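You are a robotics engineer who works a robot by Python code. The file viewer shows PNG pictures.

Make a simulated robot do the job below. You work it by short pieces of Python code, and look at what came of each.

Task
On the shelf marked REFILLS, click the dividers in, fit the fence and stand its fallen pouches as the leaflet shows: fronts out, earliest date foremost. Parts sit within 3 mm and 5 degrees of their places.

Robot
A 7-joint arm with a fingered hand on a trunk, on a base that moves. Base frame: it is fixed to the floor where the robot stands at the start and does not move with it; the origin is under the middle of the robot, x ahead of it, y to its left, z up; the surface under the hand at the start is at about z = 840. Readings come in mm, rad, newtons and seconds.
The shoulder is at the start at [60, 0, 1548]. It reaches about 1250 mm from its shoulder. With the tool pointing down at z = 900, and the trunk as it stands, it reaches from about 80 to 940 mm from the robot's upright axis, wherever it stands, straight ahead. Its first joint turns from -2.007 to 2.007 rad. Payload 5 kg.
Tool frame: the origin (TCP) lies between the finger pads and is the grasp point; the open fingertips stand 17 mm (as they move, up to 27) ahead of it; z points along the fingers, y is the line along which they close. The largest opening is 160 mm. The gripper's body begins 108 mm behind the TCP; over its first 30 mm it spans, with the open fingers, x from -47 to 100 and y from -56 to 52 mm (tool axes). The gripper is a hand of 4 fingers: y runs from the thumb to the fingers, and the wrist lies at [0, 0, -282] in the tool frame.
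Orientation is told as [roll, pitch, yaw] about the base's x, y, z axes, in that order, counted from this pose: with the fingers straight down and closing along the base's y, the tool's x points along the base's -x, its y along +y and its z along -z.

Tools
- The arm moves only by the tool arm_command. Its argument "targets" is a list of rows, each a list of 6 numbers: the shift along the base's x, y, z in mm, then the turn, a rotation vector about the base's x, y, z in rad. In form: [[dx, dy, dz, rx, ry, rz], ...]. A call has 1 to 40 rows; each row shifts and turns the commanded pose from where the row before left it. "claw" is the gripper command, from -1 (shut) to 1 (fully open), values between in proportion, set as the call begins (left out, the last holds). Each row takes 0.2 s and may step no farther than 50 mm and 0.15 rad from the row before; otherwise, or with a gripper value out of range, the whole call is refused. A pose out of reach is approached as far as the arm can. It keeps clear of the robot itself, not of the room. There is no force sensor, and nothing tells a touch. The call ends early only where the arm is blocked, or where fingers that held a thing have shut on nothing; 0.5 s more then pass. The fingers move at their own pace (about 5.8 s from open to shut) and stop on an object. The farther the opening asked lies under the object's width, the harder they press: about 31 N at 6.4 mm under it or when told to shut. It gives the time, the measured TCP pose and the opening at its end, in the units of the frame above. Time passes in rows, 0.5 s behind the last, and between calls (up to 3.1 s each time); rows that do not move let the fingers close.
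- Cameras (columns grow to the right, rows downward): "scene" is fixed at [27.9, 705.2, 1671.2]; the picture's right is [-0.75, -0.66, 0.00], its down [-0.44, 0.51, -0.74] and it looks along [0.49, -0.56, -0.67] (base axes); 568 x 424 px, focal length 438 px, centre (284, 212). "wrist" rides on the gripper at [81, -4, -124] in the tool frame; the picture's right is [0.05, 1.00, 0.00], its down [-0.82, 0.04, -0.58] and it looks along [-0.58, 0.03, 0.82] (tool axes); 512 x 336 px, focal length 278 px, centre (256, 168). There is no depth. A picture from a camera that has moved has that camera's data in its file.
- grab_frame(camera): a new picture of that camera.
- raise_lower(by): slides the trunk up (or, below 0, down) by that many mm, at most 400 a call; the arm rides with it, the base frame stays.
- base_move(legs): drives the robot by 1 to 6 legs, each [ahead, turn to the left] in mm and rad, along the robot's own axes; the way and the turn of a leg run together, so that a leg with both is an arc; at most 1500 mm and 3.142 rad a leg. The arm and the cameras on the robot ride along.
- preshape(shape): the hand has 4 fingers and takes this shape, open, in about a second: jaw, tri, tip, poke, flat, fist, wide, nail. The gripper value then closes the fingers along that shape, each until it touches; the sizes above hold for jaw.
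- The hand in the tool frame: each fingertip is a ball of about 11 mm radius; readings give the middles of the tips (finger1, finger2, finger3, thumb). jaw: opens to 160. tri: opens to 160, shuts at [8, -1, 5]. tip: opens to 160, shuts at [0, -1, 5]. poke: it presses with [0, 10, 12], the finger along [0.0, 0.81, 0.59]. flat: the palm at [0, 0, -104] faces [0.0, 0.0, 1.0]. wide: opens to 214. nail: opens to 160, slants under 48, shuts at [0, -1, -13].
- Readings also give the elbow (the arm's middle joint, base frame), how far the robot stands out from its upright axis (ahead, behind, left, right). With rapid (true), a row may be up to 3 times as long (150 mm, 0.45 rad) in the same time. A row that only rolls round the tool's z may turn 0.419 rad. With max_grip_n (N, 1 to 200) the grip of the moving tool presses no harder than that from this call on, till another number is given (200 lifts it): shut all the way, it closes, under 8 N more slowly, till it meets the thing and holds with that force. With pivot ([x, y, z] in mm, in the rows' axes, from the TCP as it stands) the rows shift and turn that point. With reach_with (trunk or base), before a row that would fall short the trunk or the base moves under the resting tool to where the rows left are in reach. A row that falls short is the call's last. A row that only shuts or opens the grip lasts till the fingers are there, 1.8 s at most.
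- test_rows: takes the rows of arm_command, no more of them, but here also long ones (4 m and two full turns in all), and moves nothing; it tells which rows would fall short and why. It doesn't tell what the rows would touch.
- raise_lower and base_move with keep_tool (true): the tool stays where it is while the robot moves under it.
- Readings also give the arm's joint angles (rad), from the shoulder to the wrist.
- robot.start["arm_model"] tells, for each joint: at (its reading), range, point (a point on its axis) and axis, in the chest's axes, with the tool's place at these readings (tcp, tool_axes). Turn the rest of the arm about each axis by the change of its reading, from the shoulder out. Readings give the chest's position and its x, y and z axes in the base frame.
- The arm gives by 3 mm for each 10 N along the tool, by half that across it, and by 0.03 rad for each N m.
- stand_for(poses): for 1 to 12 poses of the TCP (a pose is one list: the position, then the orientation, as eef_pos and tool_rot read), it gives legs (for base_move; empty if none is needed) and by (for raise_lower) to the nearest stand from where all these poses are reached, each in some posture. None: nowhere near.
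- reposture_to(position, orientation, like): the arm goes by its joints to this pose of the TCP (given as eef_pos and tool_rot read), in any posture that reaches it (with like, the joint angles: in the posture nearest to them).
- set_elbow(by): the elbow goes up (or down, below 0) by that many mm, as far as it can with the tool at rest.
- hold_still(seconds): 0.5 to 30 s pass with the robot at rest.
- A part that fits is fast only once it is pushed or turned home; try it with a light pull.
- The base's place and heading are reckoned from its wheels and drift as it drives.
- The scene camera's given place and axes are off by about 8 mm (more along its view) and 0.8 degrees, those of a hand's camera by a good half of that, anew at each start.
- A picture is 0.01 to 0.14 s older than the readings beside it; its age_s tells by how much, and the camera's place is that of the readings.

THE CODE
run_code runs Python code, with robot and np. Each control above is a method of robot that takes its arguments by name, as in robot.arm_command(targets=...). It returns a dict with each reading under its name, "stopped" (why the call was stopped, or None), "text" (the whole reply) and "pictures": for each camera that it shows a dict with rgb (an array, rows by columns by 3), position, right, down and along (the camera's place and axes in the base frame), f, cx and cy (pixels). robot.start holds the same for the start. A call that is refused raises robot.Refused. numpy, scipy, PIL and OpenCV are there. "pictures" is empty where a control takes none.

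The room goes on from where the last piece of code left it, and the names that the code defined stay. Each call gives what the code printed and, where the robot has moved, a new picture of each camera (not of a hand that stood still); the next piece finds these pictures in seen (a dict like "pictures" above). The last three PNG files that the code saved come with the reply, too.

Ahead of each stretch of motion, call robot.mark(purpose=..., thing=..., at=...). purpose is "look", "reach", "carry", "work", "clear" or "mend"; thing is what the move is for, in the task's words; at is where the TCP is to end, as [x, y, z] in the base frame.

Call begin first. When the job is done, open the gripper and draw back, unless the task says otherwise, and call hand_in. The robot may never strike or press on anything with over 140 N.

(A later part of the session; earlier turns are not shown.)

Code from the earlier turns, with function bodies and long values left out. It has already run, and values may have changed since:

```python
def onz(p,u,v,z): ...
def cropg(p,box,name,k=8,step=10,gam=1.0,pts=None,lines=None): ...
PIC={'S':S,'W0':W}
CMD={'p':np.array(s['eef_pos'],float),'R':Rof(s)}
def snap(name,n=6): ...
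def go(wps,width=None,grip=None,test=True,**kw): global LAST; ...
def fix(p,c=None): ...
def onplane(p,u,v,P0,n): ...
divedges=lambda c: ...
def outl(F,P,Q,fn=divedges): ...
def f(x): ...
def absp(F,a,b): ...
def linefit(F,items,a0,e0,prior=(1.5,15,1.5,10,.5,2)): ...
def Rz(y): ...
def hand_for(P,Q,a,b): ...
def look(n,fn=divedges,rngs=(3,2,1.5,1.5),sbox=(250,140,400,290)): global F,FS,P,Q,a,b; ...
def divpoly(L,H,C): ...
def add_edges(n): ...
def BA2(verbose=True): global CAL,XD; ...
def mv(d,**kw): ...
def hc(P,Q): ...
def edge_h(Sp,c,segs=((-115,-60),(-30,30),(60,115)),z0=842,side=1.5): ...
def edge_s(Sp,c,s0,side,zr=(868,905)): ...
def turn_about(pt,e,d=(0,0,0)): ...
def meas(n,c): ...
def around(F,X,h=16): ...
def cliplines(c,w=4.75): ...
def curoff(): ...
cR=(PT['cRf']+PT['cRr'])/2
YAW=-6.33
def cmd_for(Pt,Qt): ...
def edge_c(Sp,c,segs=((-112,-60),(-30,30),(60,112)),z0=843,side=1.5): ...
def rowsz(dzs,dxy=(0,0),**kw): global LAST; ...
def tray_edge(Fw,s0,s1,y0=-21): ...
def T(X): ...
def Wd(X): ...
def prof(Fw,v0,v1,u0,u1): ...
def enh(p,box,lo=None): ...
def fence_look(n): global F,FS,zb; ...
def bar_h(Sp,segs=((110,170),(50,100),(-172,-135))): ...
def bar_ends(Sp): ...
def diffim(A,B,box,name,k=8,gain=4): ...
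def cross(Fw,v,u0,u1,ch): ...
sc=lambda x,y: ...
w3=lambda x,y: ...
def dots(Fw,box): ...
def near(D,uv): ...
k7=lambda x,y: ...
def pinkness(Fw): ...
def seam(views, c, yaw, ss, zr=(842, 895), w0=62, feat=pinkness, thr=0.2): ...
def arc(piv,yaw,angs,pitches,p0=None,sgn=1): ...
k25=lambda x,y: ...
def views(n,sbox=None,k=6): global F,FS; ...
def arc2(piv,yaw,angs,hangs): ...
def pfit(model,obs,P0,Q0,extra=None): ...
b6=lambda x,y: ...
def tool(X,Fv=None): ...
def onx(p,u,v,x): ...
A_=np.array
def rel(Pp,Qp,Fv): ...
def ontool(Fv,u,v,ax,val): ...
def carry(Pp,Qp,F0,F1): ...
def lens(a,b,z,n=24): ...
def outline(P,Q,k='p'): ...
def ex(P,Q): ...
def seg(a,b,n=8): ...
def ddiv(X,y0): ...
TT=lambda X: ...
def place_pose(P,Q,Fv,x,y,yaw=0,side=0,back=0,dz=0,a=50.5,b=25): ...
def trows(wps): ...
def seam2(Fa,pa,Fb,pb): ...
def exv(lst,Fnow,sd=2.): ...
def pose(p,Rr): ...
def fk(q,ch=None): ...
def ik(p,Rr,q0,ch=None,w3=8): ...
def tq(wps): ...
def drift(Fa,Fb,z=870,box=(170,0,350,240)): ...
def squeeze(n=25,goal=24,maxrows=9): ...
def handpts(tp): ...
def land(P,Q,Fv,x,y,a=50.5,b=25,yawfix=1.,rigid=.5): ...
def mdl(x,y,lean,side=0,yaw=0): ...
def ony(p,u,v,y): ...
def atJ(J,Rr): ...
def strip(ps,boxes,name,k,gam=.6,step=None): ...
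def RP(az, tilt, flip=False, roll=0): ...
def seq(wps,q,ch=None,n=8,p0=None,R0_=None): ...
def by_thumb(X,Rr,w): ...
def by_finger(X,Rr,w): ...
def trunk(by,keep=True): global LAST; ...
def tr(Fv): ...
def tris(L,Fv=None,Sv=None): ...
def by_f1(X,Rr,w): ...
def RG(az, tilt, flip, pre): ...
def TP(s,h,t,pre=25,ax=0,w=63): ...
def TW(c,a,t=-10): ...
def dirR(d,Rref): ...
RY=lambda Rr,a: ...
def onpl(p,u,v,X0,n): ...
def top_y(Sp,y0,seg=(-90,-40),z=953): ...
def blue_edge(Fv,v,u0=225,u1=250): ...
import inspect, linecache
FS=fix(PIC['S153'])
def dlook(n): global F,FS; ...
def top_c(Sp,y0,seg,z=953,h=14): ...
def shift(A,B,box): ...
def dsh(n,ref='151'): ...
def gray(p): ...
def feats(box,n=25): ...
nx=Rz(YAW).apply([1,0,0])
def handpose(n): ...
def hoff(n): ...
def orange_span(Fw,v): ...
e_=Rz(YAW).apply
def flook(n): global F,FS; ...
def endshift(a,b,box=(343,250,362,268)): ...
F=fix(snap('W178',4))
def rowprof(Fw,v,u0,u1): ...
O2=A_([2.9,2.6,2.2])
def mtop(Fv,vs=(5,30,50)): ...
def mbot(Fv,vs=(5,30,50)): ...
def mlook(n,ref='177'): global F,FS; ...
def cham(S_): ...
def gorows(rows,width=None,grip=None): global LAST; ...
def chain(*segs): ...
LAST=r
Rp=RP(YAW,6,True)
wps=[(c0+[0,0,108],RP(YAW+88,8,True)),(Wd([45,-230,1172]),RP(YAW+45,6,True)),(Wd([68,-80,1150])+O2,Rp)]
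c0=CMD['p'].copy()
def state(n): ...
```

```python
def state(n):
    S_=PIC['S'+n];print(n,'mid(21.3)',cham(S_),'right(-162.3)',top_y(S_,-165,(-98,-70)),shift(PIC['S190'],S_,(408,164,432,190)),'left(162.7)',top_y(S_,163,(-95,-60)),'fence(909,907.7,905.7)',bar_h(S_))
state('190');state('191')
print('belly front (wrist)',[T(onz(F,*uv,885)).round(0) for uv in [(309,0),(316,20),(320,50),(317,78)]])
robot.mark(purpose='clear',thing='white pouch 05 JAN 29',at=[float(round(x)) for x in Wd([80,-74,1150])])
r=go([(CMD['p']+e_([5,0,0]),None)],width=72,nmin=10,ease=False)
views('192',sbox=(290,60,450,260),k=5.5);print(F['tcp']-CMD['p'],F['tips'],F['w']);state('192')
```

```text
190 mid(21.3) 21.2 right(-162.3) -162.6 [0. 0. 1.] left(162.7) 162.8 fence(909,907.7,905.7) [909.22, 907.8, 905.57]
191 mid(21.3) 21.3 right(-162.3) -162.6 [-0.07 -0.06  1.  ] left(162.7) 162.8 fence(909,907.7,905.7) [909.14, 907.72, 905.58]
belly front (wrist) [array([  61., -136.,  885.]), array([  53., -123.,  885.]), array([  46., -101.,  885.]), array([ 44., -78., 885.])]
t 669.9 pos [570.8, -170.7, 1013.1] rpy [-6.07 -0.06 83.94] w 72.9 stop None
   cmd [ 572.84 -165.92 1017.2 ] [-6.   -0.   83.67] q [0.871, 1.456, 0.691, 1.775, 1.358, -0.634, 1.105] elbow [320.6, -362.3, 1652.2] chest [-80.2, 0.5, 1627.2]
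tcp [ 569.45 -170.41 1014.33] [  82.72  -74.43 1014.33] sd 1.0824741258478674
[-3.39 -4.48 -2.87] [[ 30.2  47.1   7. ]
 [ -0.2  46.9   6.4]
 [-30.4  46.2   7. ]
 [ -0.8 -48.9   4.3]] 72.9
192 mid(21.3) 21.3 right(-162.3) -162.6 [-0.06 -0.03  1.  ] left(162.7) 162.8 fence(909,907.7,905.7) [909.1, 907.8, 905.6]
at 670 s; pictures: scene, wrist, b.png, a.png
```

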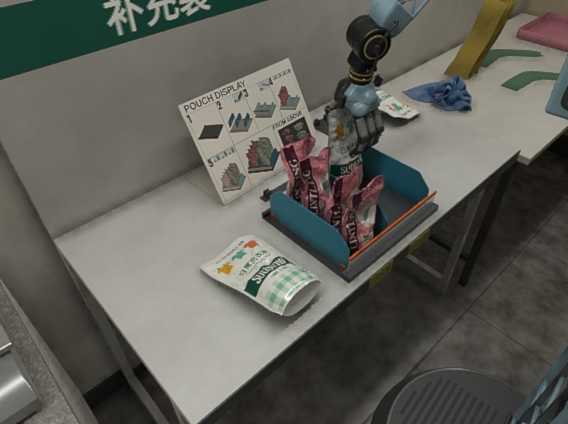

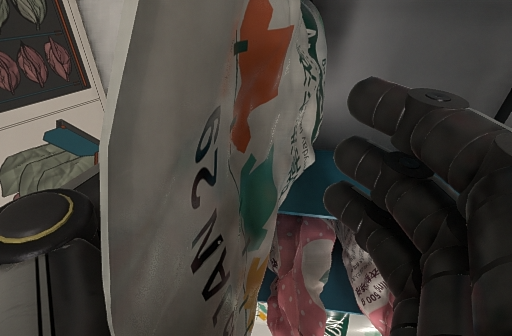

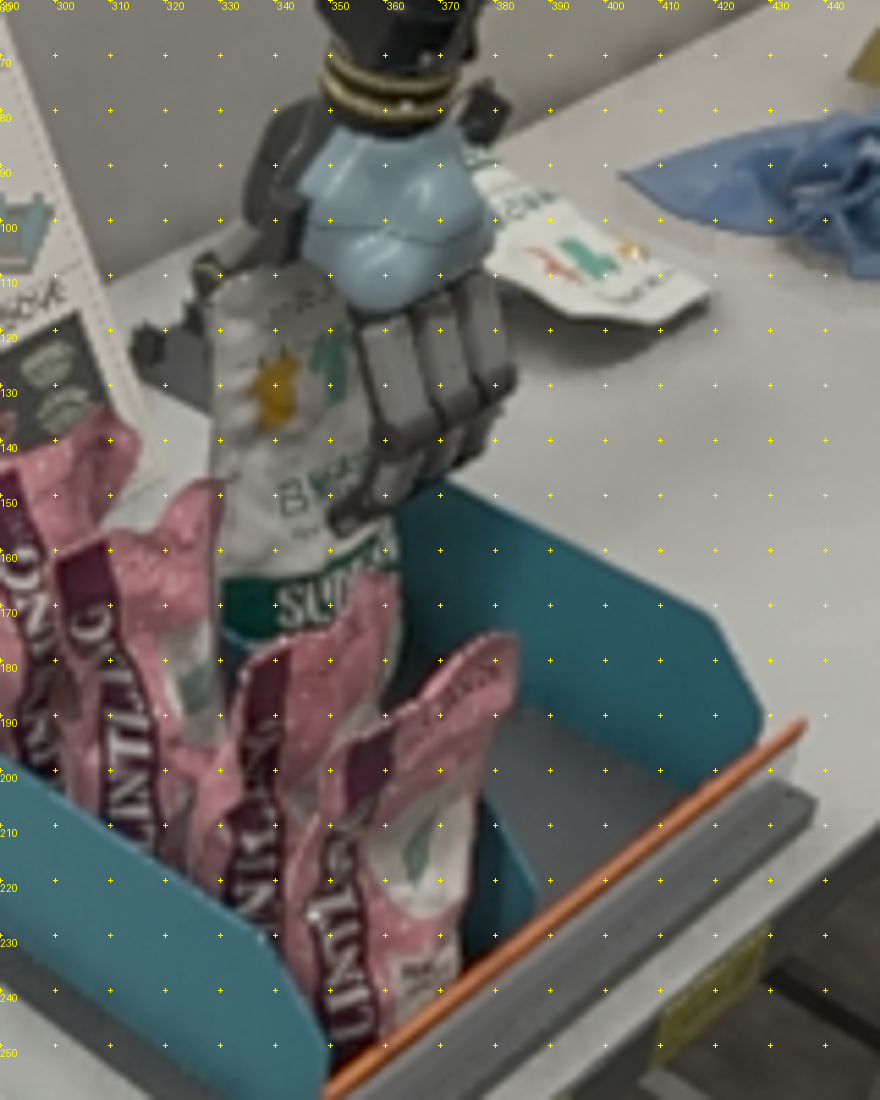

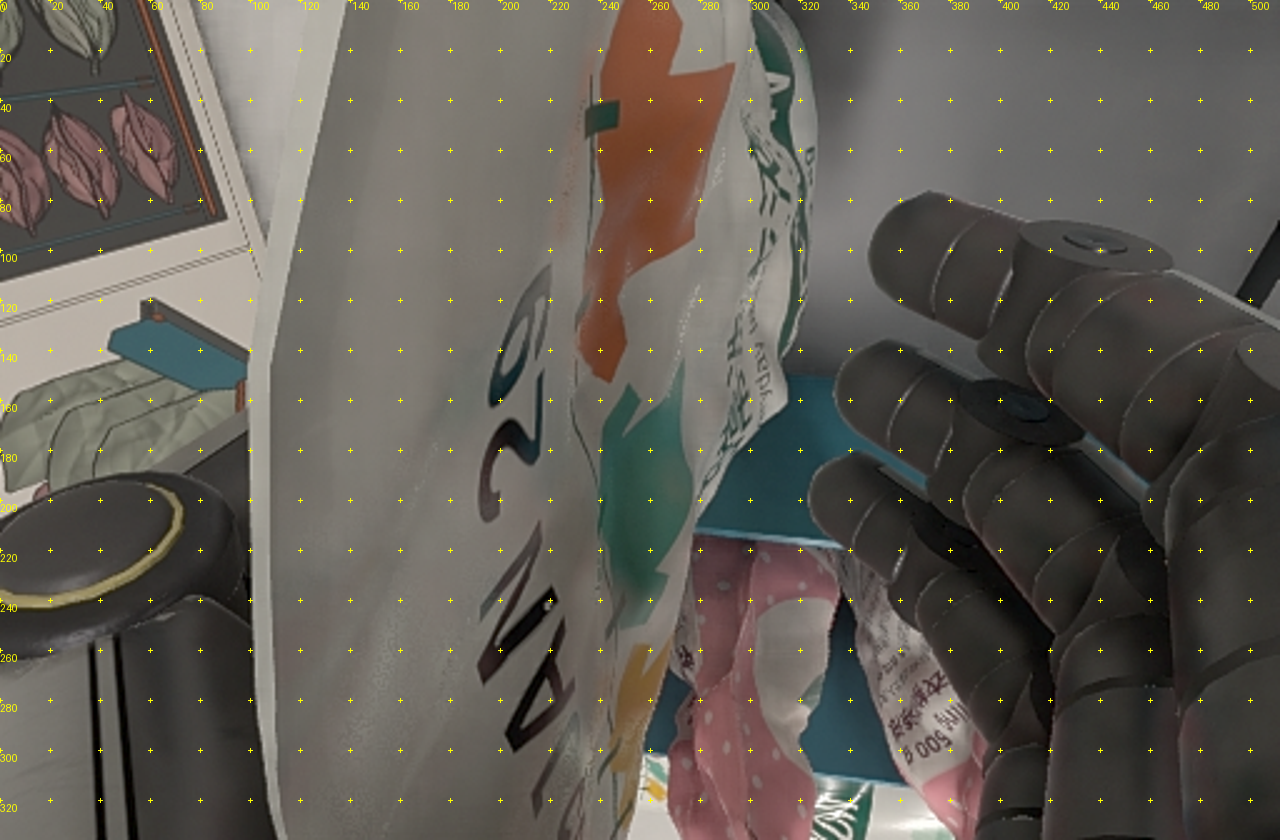

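```python
tot=0
for i in range(196,232):
    s=''.join(linecache.cache['code%d'%i][2])
    if ('TW(' in s or 'white' in s) and 'go(' in s:
        s='\n'.join(l for l in s.split('\n') if not l.startswith(('multi','cropg','strip')))[:1100]
        print('#####',i); print(s);tot+=len(s)
        if tot>7000: break
```

```text
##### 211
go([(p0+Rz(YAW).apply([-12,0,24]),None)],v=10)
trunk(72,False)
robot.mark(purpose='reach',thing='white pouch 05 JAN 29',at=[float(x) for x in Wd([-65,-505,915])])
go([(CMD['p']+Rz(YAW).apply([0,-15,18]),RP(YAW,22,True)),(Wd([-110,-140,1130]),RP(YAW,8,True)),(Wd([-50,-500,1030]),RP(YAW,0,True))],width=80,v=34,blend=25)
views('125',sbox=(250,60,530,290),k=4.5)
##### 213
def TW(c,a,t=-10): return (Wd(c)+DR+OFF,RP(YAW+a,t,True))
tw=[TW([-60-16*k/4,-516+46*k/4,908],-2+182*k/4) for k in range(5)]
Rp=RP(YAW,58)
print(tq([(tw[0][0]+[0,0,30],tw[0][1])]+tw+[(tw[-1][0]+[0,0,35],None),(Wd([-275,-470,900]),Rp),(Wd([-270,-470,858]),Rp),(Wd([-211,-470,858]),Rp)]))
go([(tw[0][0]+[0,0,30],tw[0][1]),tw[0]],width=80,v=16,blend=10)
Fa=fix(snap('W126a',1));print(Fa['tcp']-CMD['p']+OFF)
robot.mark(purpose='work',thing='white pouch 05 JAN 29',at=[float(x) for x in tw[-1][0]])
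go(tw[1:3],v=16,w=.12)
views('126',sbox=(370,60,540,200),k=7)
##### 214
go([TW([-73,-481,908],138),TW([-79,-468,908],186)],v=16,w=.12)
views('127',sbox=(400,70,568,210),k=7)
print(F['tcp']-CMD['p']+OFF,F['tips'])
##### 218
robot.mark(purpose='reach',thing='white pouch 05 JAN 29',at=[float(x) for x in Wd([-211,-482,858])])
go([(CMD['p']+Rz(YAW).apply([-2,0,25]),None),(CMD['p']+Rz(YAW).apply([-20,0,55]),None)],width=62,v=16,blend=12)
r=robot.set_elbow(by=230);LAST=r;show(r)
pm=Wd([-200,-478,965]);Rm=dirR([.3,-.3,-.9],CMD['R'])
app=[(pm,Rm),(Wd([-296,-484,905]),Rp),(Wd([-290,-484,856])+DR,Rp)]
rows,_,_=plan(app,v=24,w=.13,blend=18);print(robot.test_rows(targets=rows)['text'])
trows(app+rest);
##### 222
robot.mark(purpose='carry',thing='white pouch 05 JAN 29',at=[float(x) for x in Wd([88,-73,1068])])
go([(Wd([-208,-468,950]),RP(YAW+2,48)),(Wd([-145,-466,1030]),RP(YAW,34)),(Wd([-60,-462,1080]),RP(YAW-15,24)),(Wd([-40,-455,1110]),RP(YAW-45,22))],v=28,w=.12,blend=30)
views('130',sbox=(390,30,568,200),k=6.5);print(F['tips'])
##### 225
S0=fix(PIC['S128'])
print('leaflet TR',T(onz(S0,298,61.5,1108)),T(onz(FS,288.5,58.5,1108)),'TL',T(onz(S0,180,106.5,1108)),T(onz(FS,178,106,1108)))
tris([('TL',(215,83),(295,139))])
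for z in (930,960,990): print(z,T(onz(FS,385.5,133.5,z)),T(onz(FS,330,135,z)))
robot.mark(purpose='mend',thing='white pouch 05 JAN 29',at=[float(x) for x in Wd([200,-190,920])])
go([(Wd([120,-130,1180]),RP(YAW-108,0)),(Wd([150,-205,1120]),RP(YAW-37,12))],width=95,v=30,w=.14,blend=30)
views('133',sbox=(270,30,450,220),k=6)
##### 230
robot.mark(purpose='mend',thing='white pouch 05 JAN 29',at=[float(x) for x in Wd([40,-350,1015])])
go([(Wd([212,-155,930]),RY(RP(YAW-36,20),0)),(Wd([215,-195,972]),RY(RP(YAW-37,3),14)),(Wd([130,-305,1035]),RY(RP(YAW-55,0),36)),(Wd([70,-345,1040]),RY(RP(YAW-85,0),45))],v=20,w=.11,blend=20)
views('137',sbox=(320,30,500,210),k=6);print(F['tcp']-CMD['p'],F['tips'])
at 670 s; pictures: none, as the robot has not moved
```

```python
grid=[[Wd([x,y,840]) for x in (-188,300)] for y in (200,300,400,500,600)]+[[Wd([x,y,840]) for y in (190,647)] for x in (-188,-100,0,100,200)]
cropg(FS,(130,190,370,400),'a.png',5,gam=.8,step=10,lines=grid)
cropg(FS,(300,40,540,200),'b.png',5,gam=.8,step=10)
cropg(fix(PIC['S125']),(330,40,540,220),'c.png',5,gam=.8,step=10)
```

```text
at 670 s; pictures: a.png, b.png, c.png
```

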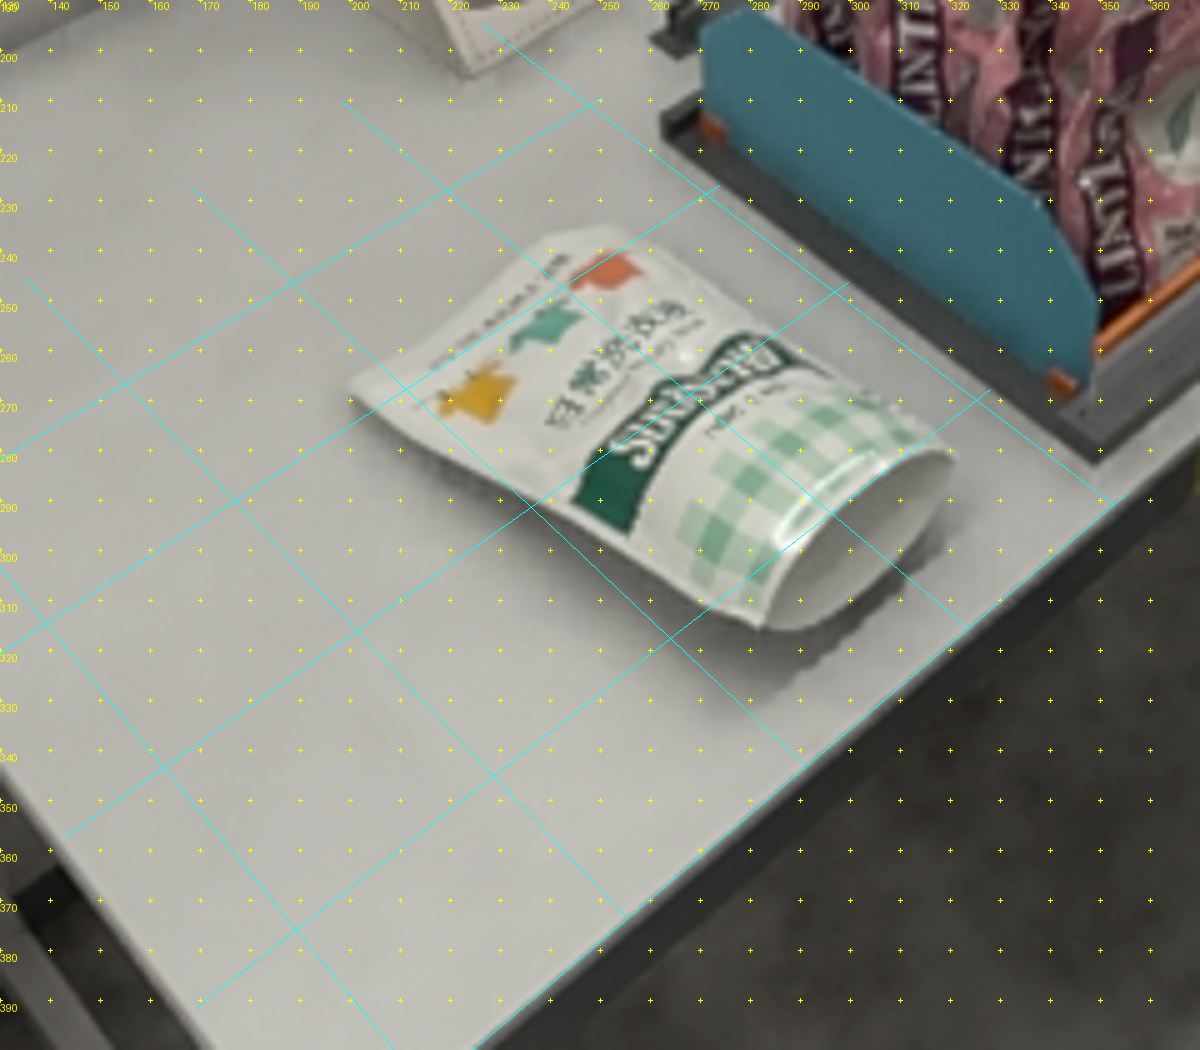

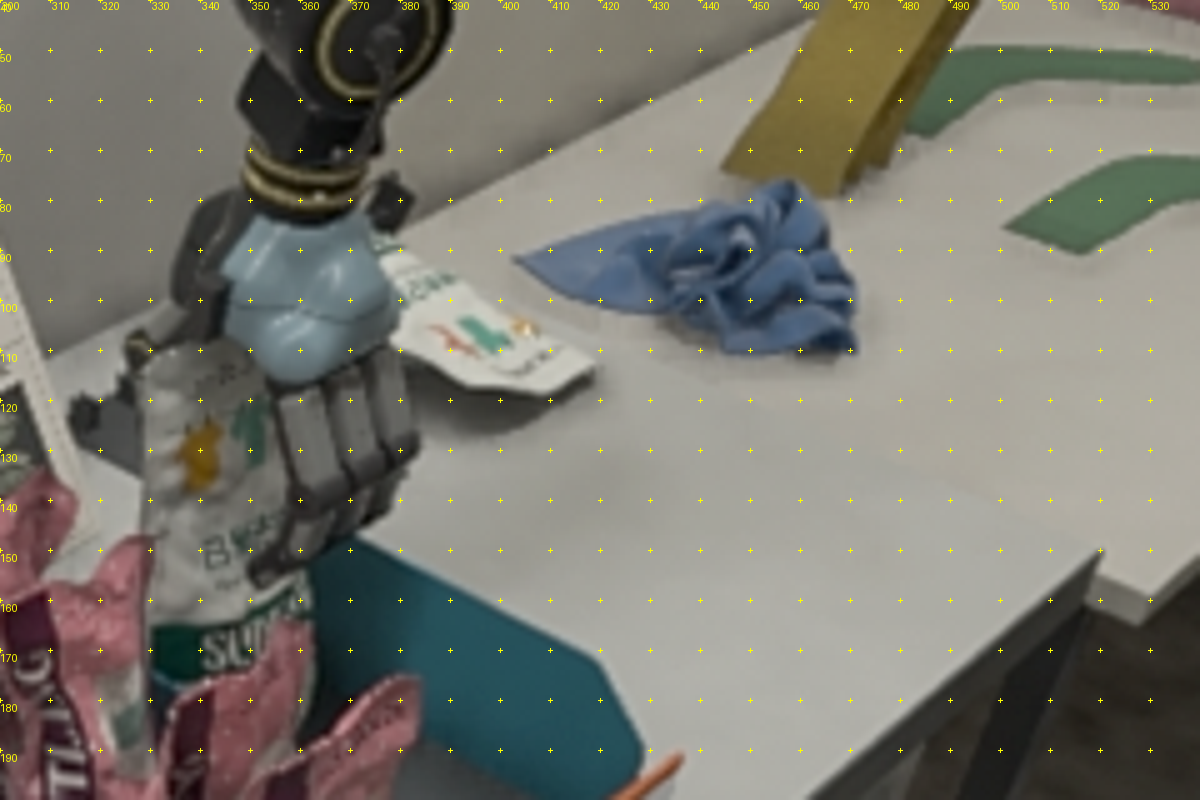

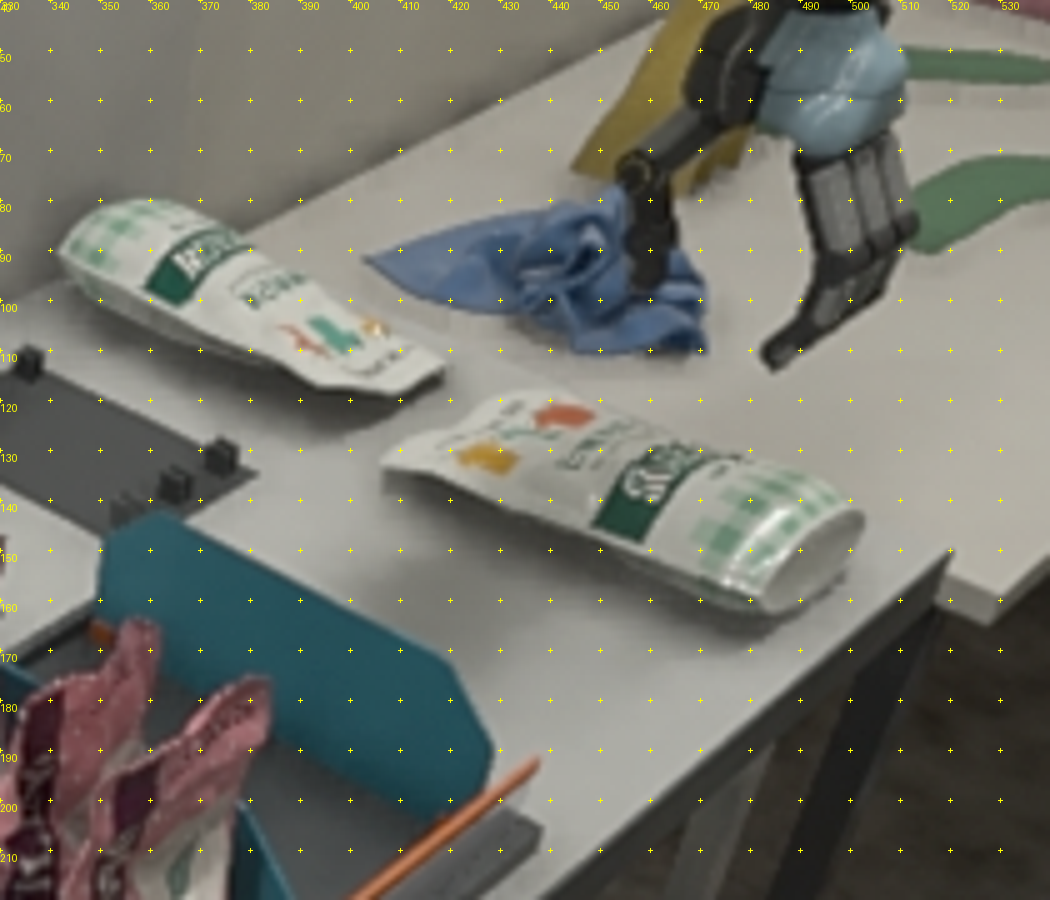

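```python
print([T(onz(FS,*uv,z)).round(0) for uv,z in [((283,315.5),878),((321,281),878),((199.5,266.5),850),((238,238),856),((253,235),856)]],T([655,322,850]),T([632,155,850]))
c0=CMD['p'].copy()
out=[(c0+e_([-3,0,125]),None),(Wd([0,130,1160]),RP(YAW,0,True)),(Wd([-55,318,1080]),RP(YAW,-8,True)),TW([-55,320,965],0)]
spin=[TW([-55,320,908],0),TW([-55,345,908],45),TW([-65,375,908],92),TW([-85,395,908],138),TW([-116,400,908],184)]
for az,tl in ((0,60),(0,70),(0,78),(10,78),(-10,78)):
    Rp=RP(YAW+az,tl)
    app=[(spin[-1][0]+[0,0,45],None),(Wd([-250,400,965]),RP(YAW+az,35)),(Wd([-335,400,900]),Rp),(Wd([-330,400,864]),Rp),(Wd([-215,400,862]),Rp)]
    print(az,tl,tq(out+spin+app))
Rp=RP(YAW,72)
app=[(spin[-1][0]+[0,0,45],spin[-1][1]),(Wd([-250,400,965]),RP(YAW,35)),(Wd([-335,400,900]),Rp),(Wd([-330,400,864]),Rp),(Wd([-215,400,862]),Rp)]
q=seq([(out[0][0],CMD['R'])]+out[1:]+spin+app,A_(LAST['joint angles']))
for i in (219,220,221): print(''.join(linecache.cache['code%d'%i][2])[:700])
```

```text
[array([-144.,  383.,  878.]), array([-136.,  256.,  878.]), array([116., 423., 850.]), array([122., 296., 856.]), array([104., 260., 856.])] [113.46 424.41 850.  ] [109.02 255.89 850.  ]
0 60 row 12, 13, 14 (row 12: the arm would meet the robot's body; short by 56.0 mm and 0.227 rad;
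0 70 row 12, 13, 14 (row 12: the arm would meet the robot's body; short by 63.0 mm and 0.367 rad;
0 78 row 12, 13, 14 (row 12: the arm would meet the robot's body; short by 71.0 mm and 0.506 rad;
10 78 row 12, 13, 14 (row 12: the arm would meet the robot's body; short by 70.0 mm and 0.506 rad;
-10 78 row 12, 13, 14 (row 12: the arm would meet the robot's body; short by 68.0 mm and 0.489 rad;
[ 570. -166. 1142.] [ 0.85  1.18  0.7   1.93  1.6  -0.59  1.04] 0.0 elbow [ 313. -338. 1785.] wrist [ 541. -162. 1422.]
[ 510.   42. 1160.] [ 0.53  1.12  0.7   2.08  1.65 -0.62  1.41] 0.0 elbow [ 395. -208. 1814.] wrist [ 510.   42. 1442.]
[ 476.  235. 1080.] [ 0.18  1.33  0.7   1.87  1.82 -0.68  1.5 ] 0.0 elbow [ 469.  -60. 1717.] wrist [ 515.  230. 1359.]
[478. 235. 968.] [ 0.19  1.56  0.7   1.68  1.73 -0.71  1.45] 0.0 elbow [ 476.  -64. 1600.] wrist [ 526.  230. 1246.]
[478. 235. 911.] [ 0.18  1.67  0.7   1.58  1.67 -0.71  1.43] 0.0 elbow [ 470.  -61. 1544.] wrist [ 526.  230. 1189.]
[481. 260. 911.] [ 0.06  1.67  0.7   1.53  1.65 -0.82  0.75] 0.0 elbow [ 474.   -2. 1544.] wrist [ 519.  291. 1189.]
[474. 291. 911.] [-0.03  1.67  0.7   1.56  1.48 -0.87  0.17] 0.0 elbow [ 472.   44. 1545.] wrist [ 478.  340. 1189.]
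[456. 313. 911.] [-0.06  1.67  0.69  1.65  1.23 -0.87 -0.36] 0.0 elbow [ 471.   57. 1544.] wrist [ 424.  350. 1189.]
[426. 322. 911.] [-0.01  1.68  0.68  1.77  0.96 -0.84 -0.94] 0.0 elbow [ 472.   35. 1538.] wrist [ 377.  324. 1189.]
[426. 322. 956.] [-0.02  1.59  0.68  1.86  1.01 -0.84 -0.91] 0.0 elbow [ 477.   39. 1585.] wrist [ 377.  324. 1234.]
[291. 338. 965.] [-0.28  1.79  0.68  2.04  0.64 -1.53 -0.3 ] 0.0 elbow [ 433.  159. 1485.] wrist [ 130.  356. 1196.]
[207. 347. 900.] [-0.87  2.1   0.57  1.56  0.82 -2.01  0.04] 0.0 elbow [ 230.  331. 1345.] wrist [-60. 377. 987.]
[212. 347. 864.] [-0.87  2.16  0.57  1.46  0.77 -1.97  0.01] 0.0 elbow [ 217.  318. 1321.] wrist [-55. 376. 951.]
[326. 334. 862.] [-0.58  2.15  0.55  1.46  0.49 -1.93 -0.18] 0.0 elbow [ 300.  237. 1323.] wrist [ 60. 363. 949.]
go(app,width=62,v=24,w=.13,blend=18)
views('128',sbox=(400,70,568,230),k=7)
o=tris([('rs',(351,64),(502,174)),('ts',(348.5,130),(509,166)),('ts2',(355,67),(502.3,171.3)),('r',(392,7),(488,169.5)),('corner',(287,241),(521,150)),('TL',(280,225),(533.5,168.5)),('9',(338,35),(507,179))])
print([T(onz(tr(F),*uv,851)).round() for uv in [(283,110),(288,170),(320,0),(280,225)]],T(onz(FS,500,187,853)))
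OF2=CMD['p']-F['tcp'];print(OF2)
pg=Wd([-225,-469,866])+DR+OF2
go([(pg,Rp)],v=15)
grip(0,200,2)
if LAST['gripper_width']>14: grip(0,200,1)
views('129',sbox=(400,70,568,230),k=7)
at 670 s; pictures: scene, wrist
```

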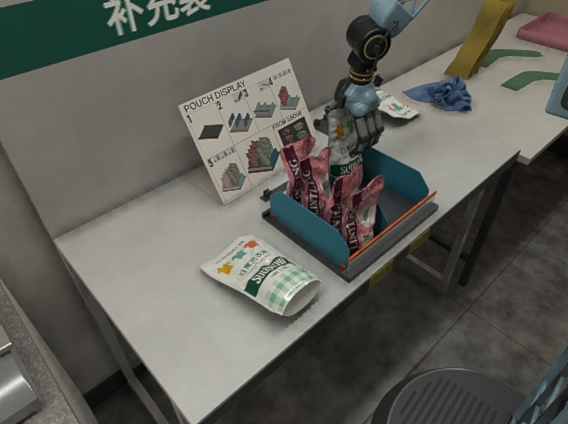

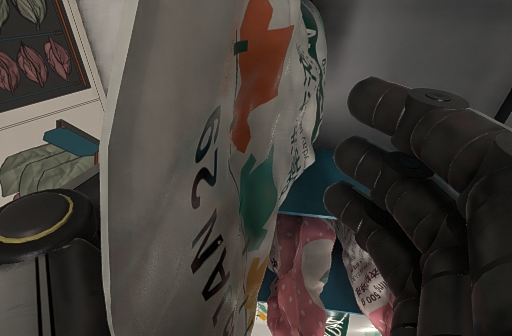

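```python
for yy in (470,500,530):
  for az,tl in ((0,60),(0,70),(0,78),(-10,72),(10,72)):
    Rp=RP(YAW+az,tl);d=A_([np.cos(np.radians(az)),np.sin(np.radians(az)),0])
    spin=[TW([-55,320,908],0),TW([-55,360,908],45),TW([-65,410,908],92),TW([-85,yy-30,908],138),TW([-116,yy,908],184+az)]
    P_=A_([-116,yy,0])
    app=[(spin[-1][0]+[0,0,45],None),(Wd(P_-135*d+[0,0,965]),RP(YAW+az,35)),(Wd(P_-220*d+[0,0,900]),Rp),(Wd(P_-215*d+[0,0,864]),Rp),(Wd(P_-100*d+[0,0,862]),Rp)]
    print(yy,az,tl,tq(out+spin+app))
```

```text
470 0 60 row 12, 13, 14 (row 12: the arm would meet the robot's body; short by 52.0 mm and 0.209 rad;
470 0 70 row 12, 13, 14 (row 12: the arm would meet the robot's body; short by 62.0 mm and 0.349 rad;
470 0 78 row 12, 13, 14 (row 12: the arm would meet the robot's body; short by 67.0 mm and 0.471 rad;
470 -10 72 row 12, 13, 14 (row 12: the arm would meet the robot's body; short by 63.0 mm and 0.384 rad;
470 10 72 row 12, 13, 14 (row 12: the arm would meet the robot's body; short by 63.0 mm and 0.384 rad;
500 0 60 row 12, 13, 14 (row 12: the arm would meet the robot's body; short by 36.0 mm and 0.14 rad; 
500 0 70 row 12, 13, 14 (row 12: the arm would meet the robot's body; short by 63.0 mm and 0.367 rad;
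500 0 78 row 12, 13, 14 (row 12: the arm would meet the robot's body; short by 68.0 mm and 0.489 rad;
500 -10 72 row 12, 13, 14 (row 12: the arm would meet the robot's body; short by 43.0 mm and 0.244 rad;
500 10 72 row 12, 13, 14 (row 12: the arm would meet the robot's body; short by 63.0 mm and 0.384 rad;
530 0 60 row 12, 13, 14 (row 12: the arm would meet the robot's body; short by 33.0 mm and 0.14 rad; 
530 0 70 row 12, 13, 14 (row 12: the arm would meet the robot's body; short by 63.0 mm and 0.367 rad;
530 0 78 row 12, 13, 14 (row 12: the arm would meet the robot's body; short by 69.0 mm and 0.489 rad;
530 -10 72 row 12, 13, 14 (row 12: the arm would meet the robot's body; short by 52.0 mm and 0.314 rad;
530 10 72 row 12, 13, 14 (row 12: the arm would meet the robot's body; short by 61.0 mm and 0.384 rad;
at 670 s; pictures: scene, wrist
```

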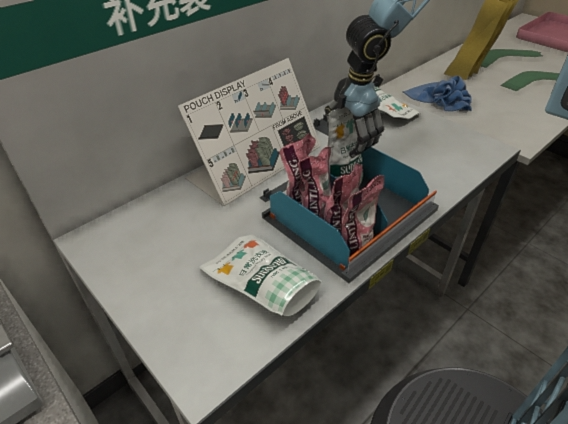

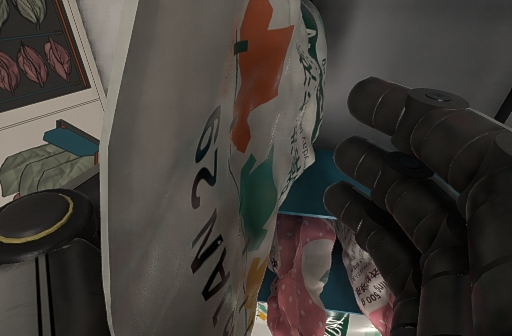

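```python
def sh(w,dx,dz): return [(A_(a)+[dx,0,dz],b) for a,b in w]
for dx,dz in ((0,200),(0,300),(150,200),(250,200)):
  for yy in (400,500):
   for az,tl in ((0,70),(0,78)):
    Rp=RP(YAW+az,tl);d=A_([np.cos(np.radians(az)),np.sin(np.radians(az)),0])
    spin=[TW([-55,320,908],0),TW([-55,345,908],45),TW([-65,(320+yy)/2+15,908],92),TW([-85,yy-10,908],138),TW([-116,yy,908],184+az)]
    P_=A_([-116,yy,0])
    app=[(spin[-1][0]+[0,0,45],None),(Wd(P_-135*d+[0,0,965]),RP(YAW+az,35)),(Wd(P_-220*d+[0,0,900]),Rp),(Wd(P_-215*d+[0,0,864]),Rp),(Wd(P_-100*d+[0,0,862]),Rp)]
    print(dx,dz,yy,az,tl,tq(out[:2]+sh(out[3:]+spin+app,dx,dz)))
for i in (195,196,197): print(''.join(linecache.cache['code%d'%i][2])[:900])
```

```text
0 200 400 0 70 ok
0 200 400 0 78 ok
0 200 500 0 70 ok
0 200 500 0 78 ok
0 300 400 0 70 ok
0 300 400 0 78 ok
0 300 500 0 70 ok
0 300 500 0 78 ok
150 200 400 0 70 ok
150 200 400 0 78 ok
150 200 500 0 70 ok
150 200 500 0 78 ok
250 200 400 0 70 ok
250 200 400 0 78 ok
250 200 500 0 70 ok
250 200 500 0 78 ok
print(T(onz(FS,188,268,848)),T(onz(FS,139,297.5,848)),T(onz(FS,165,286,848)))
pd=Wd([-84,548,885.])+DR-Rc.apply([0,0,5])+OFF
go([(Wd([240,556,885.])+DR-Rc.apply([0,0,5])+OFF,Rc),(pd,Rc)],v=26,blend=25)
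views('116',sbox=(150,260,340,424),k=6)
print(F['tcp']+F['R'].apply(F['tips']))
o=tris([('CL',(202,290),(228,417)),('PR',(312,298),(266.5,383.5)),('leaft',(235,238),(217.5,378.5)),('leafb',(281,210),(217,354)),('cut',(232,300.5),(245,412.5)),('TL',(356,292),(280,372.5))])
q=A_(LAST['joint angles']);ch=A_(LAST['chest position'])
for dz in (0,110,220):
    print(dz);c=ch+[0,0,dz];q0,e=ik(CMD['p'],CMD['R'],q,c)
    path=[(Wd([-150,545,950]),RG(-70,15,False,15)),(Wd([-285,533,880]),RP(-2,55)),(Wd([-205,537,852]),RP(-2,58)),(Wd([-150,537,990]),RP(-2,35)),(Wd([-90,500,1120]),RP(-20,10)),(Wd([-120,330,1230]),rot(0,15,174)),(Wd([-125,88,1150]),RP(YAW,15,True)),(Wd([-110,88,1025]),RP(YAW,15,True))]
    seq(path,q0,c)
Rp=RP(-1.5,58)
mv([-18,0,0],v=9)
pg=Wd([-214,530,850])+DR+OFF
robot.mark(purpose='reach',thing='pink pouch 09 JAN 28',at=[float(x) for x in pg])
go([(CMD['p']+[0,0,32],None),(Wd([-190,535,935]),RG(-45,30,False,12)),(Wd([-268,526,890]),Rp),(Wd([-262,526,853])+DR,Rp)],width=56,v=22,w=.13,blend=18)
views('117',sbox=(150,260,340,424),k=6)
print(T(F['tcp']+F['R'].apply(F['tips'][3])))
at 670 s; pictures: scene, wrist
```

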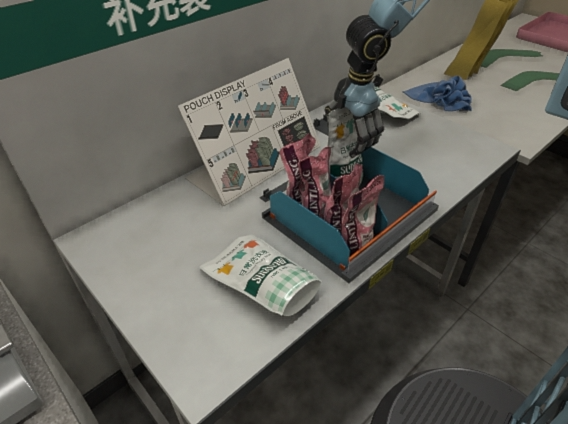

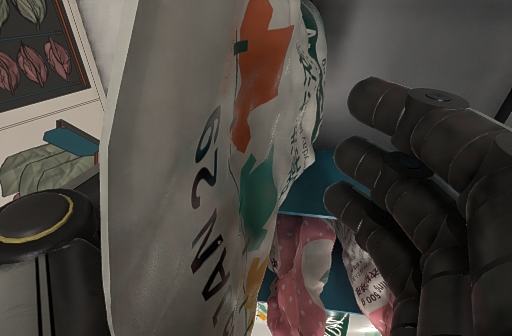

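```python
robot.mark(purpose='reach',thing='white pouch 12 AUG 28',at=[float(round(x)) for x in Wd([-52,327,908])])
c0=CMD['p'].copy()
out=[(c0+e_([-3,0,150]),None),(Wd([0,130,1175]),RP(YAW,-2,True)),TW([-52,327,1165],4)]
r=go(out,width=80,v=34,blend=25)
trunk(-200,False)
views('193',sbox=(170,90,420,340),k=4.5);print(F['tcp']-CMD['p'],F['tips'],F['w']);state('193')
```

```text
t 674.1 pos [481.8, 237.8, 1165.6] rpy [10.37 -0.17 87.61] w 79.4 stop None
   cmd [ 481.51  241.92 1168.5 ] [10.    0.   87.67] q [0.356, 1.361, 0.986, 1.906, 1.813, -0.969, 1.398] elbow [455.1, -134.1, 1705.7] chest [-81.0, -0.9, 1628.0]
trunk moved; tcp change [  -1.2    0.2 -199. ] None
t 677.2 pos [480.6, 238.0, 966.6] rpy [10.14 -0.23 87.72] w 79.4 stop None
   cmd [481.51 241.92 968.5 ] [10.    0.   87.67] q [0.36, 1.365, 0.991, 1.906, 1.806, -0.974, 1.4] elbow [452.1, -140.2, 1508.1] chest [-80.9, 0.3, 1428.7]
tcp [479.78 236.98 966.24] [-51.32 320.59 966.24] sd 3.7754820151986617
[-1.73 -4.95 -2.26] [[ 29.1  50.3   6. ]
 [ -0.1  49.3   5.7]
 [-29.6  50.4   6.1]
 [ -0.5 -51.6   4.5]] 79.4
193 mid(21.3) 21.4 right(-162.3) -162.4 [0.03 0.1  1.  ] left(162.7) 162.5 fence(909,907.7,905.7) [909.07, 907.87, 905.75]
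at 677 s; pictures: scene, wrist, b.png, a.png
```

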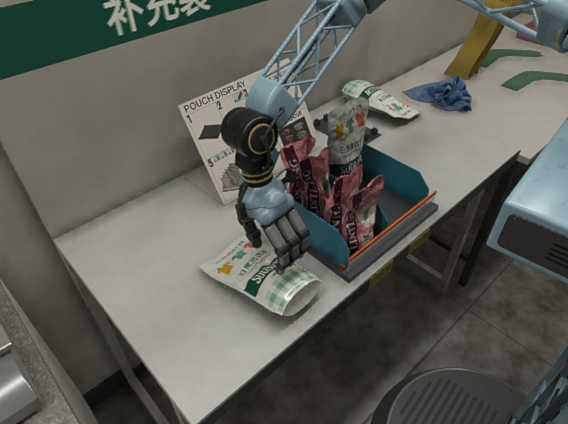

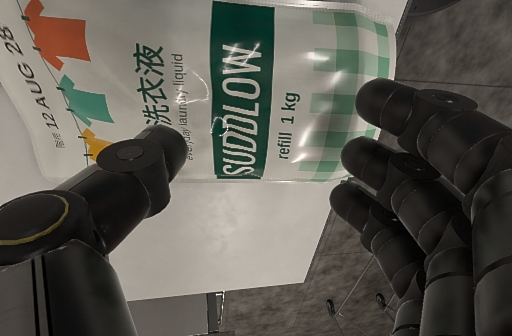

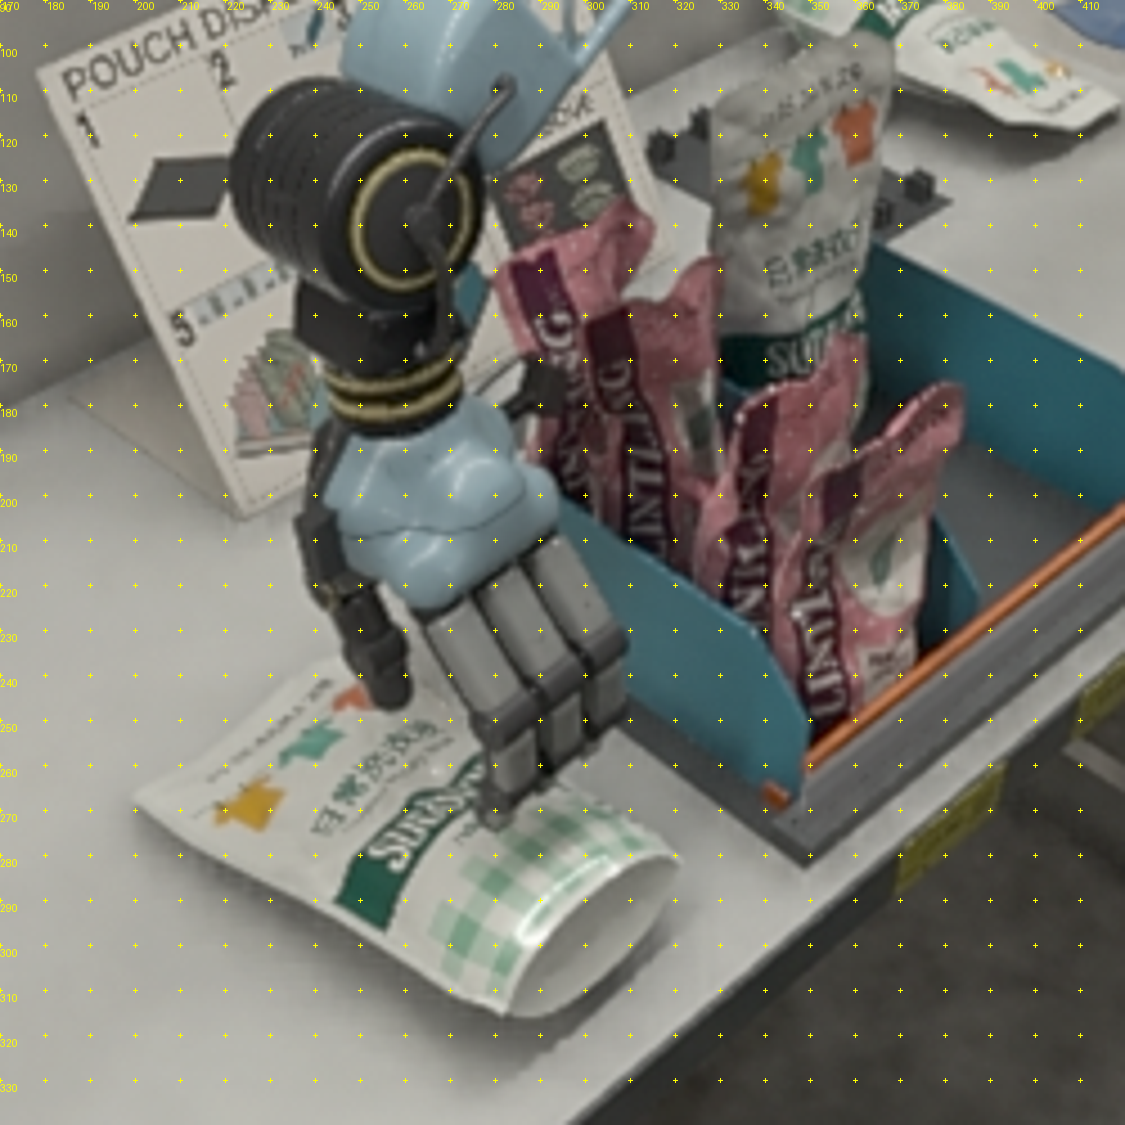

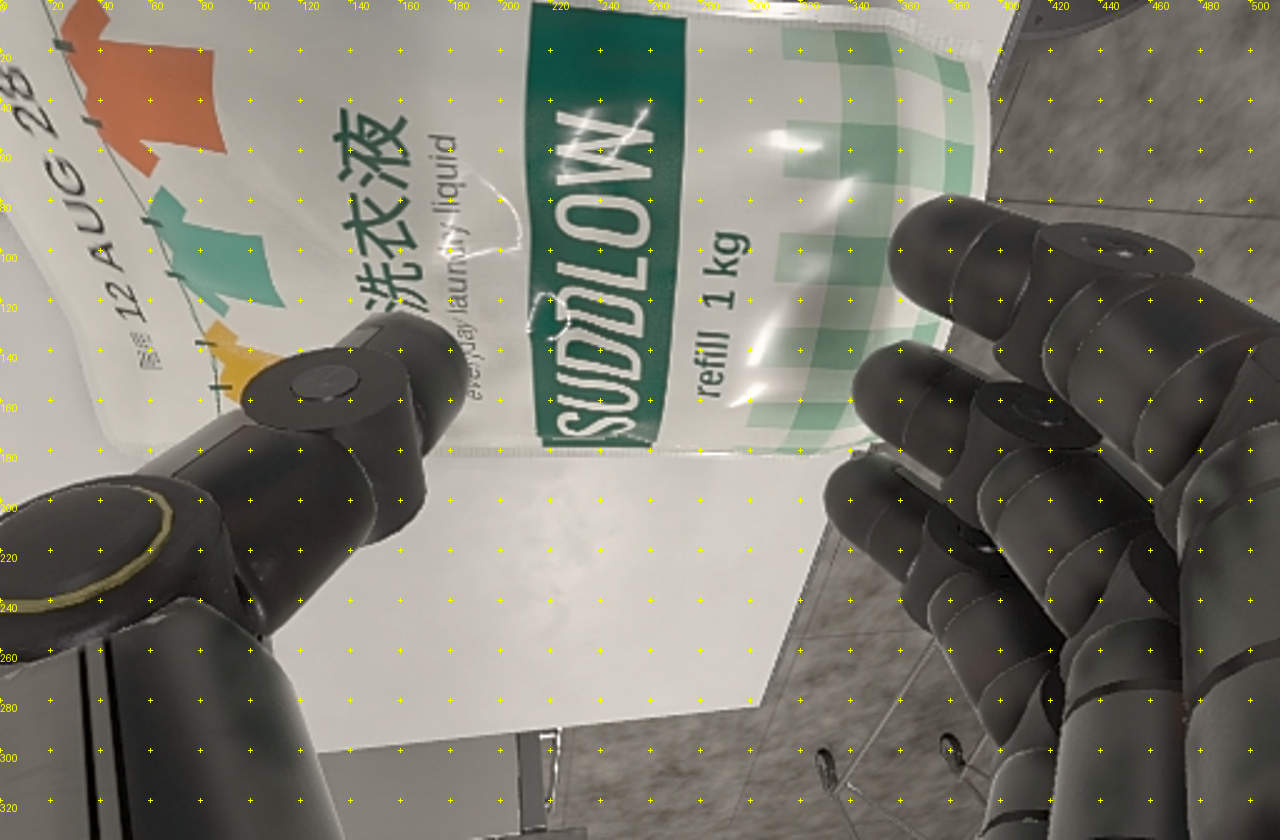

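```python
FS0=FS;FS=fix(PIC['S192'])
o=tris([('bandBL',(260,179),(256.5,296.3)),('bandTL',(217,178),(244.5,290)),('bandTR',(213,1),(281,257)),('TL',(43,178),(199.7,266.3)),('greenbl',(114,123),(237.5,260)),('redbl',(91,61),(252,249)),('S',(241,166),(257,279)),('refill r',(284,157),(272,275))])
FS=FS0
print([T(onz(tr(F),*uv,z)).round(0) for uv,z in [((213,1),878),((275,7),878),((392,22),878),((217,178),878),((260,179),878),((345,181),878),((396,60),905)]])
```

```text
bandBL [466.7 313.9 887.7] T [-72.8 395.6 887.7] [array([-0.3,  0.2]), array([0.2, 0. ])] tool [-73.9   2.6  80.8]
bandTL [504.2 314.4 879.1] T [-35.6 400.2 879.1] [array([-0.3,  0.2]), array([0.1, 0. ])] tool [-75.9 -35.8  82.6]
bandTR [501.5 182.4 879.5] T [-23.7 268.7 879.5] [array([-7.4,  8. ]), array([ 2.7, -0. ])] tool [ 56.  -38.4  80.8]
TL [659.  317.9 847.4] T [117.8 420.8 847.4] [array([-0.4,  0.2]), array([0.1, 0.1])] tool [ -85.9 -193.5   86.5]
greenbl [579.5 258.2 874.4] T [ 45.4 352.7 874.4] [array([-4.6,  2.6]), array([1.3, 0.8])] tool [ -23.  -113.    73.1]
redbl [578.  211.5 877.8] T [ 49.1 306.1 877.8] [array([-2.1,  1.1]), array([0.5, 0.3])] tool [  23.7 -112.8   69.4]
S [487.1 286.7 904.8] T [-49.5 370.9 904.8] [array([-2.3,  1.8]), array([1. , 0.3])] tool [-47.8 -15.6  59.9]
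refill r [458.8 268.3 924.4] T [-75.6 349.4 924.4] [array([-1.6,  1.3]), array([0.7, 0.1])] tool [-28.3  15.   45.4]
[array([-28., 264., 878.]), array([-68., 263., 878.]), array([-155.,  264.,  878.]), array([-36., 401., 878.]), array([-76., 403., 878.]), array([-165.,  407.,  878.]), array([-149.,  283.,  905.])]
at 677 s; pictures: none, as the robot has not moved
```

```python
dy=6.5
spin=[TW([-54,330+dy,908],3),TW([-54,352+dy,908],47),TW([-62,378+dy,908],93),TW([-82,394+dy,908],139),TW([-112,398+dy,908],185)]
r=go([(spin[0][0]+[0,0,30],None),spin[0]],width=80,v=16,blend=10)
Fa=fix(snap('W194a',1));print('press',Fa['tcp']-CMD['p'],Fa['tips'])
robot.mark(purpose='work',thing='white pouch 12 AUG 28',at=[float(round(x)) for x in spin[-1][0]])
r=go(spin[1:3],v=16,w=.12)
views('194',sbox=(150,160,400,424),k=4.2);print(F['tcp']-CMD['p'],F['tips'],F['w']);state('194')
```

```text
t 678.8 pos [479.3, 249.3, 913.7] rpy [10.71 -0.4  86.97] w 79.4 stop None
   cmd [480.57 251.59 911.5 ] [10.    0.   86.67] q [0.312, 1.436, 0.935, 1.845, 1.765, -0.934, 1.415] elbow [462.4, -120.2, 1470.5] chest [-81.4, -0.0, 1428.8]
press [-0.29 -4.14  2.15] [[ 30.   51.1   6.3]
 [ -0.1  50.2   6.6]
 [-30.3  51.    6.2]
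 [ -0.5 -51.6   4.5]]
t 682.4 pos [477.3, 293.3, 911.0] rpy [ 10.89   0.   176.07] w 76.6 stop None
   cmd [477.91 300.18 911.5 ] [ 10.     0.   176.67] q [0.113, 1.435, 0.929, 1.826, 1.585, -1.107, 0.155] elbow [478.2, -21.4, 1467.5] chest [-82.3, -0.8, 1427.6]
tcp [479.45 294.38 912.08] [-57.98 377.61 912.08] sd 3.7500490914365425
[ 1.54 -5.79  0.58] [[ 30.1  51.4   6.1]
 [  0.1  53.5   6. ]
 [-30.4  47.8   6.1]
 [  0.4 -49.5   4. ]] 76.6
194 mid(21.3) 21.3 right(-162.3) -162.4 [-0.12 -0.04  1.  ] left(162.7) 162.2 fence(909,907.7,905.7) [909.04, 907.86, 905.73]
at 683 s; pictures: scene, wrist, b.png, a.png
```

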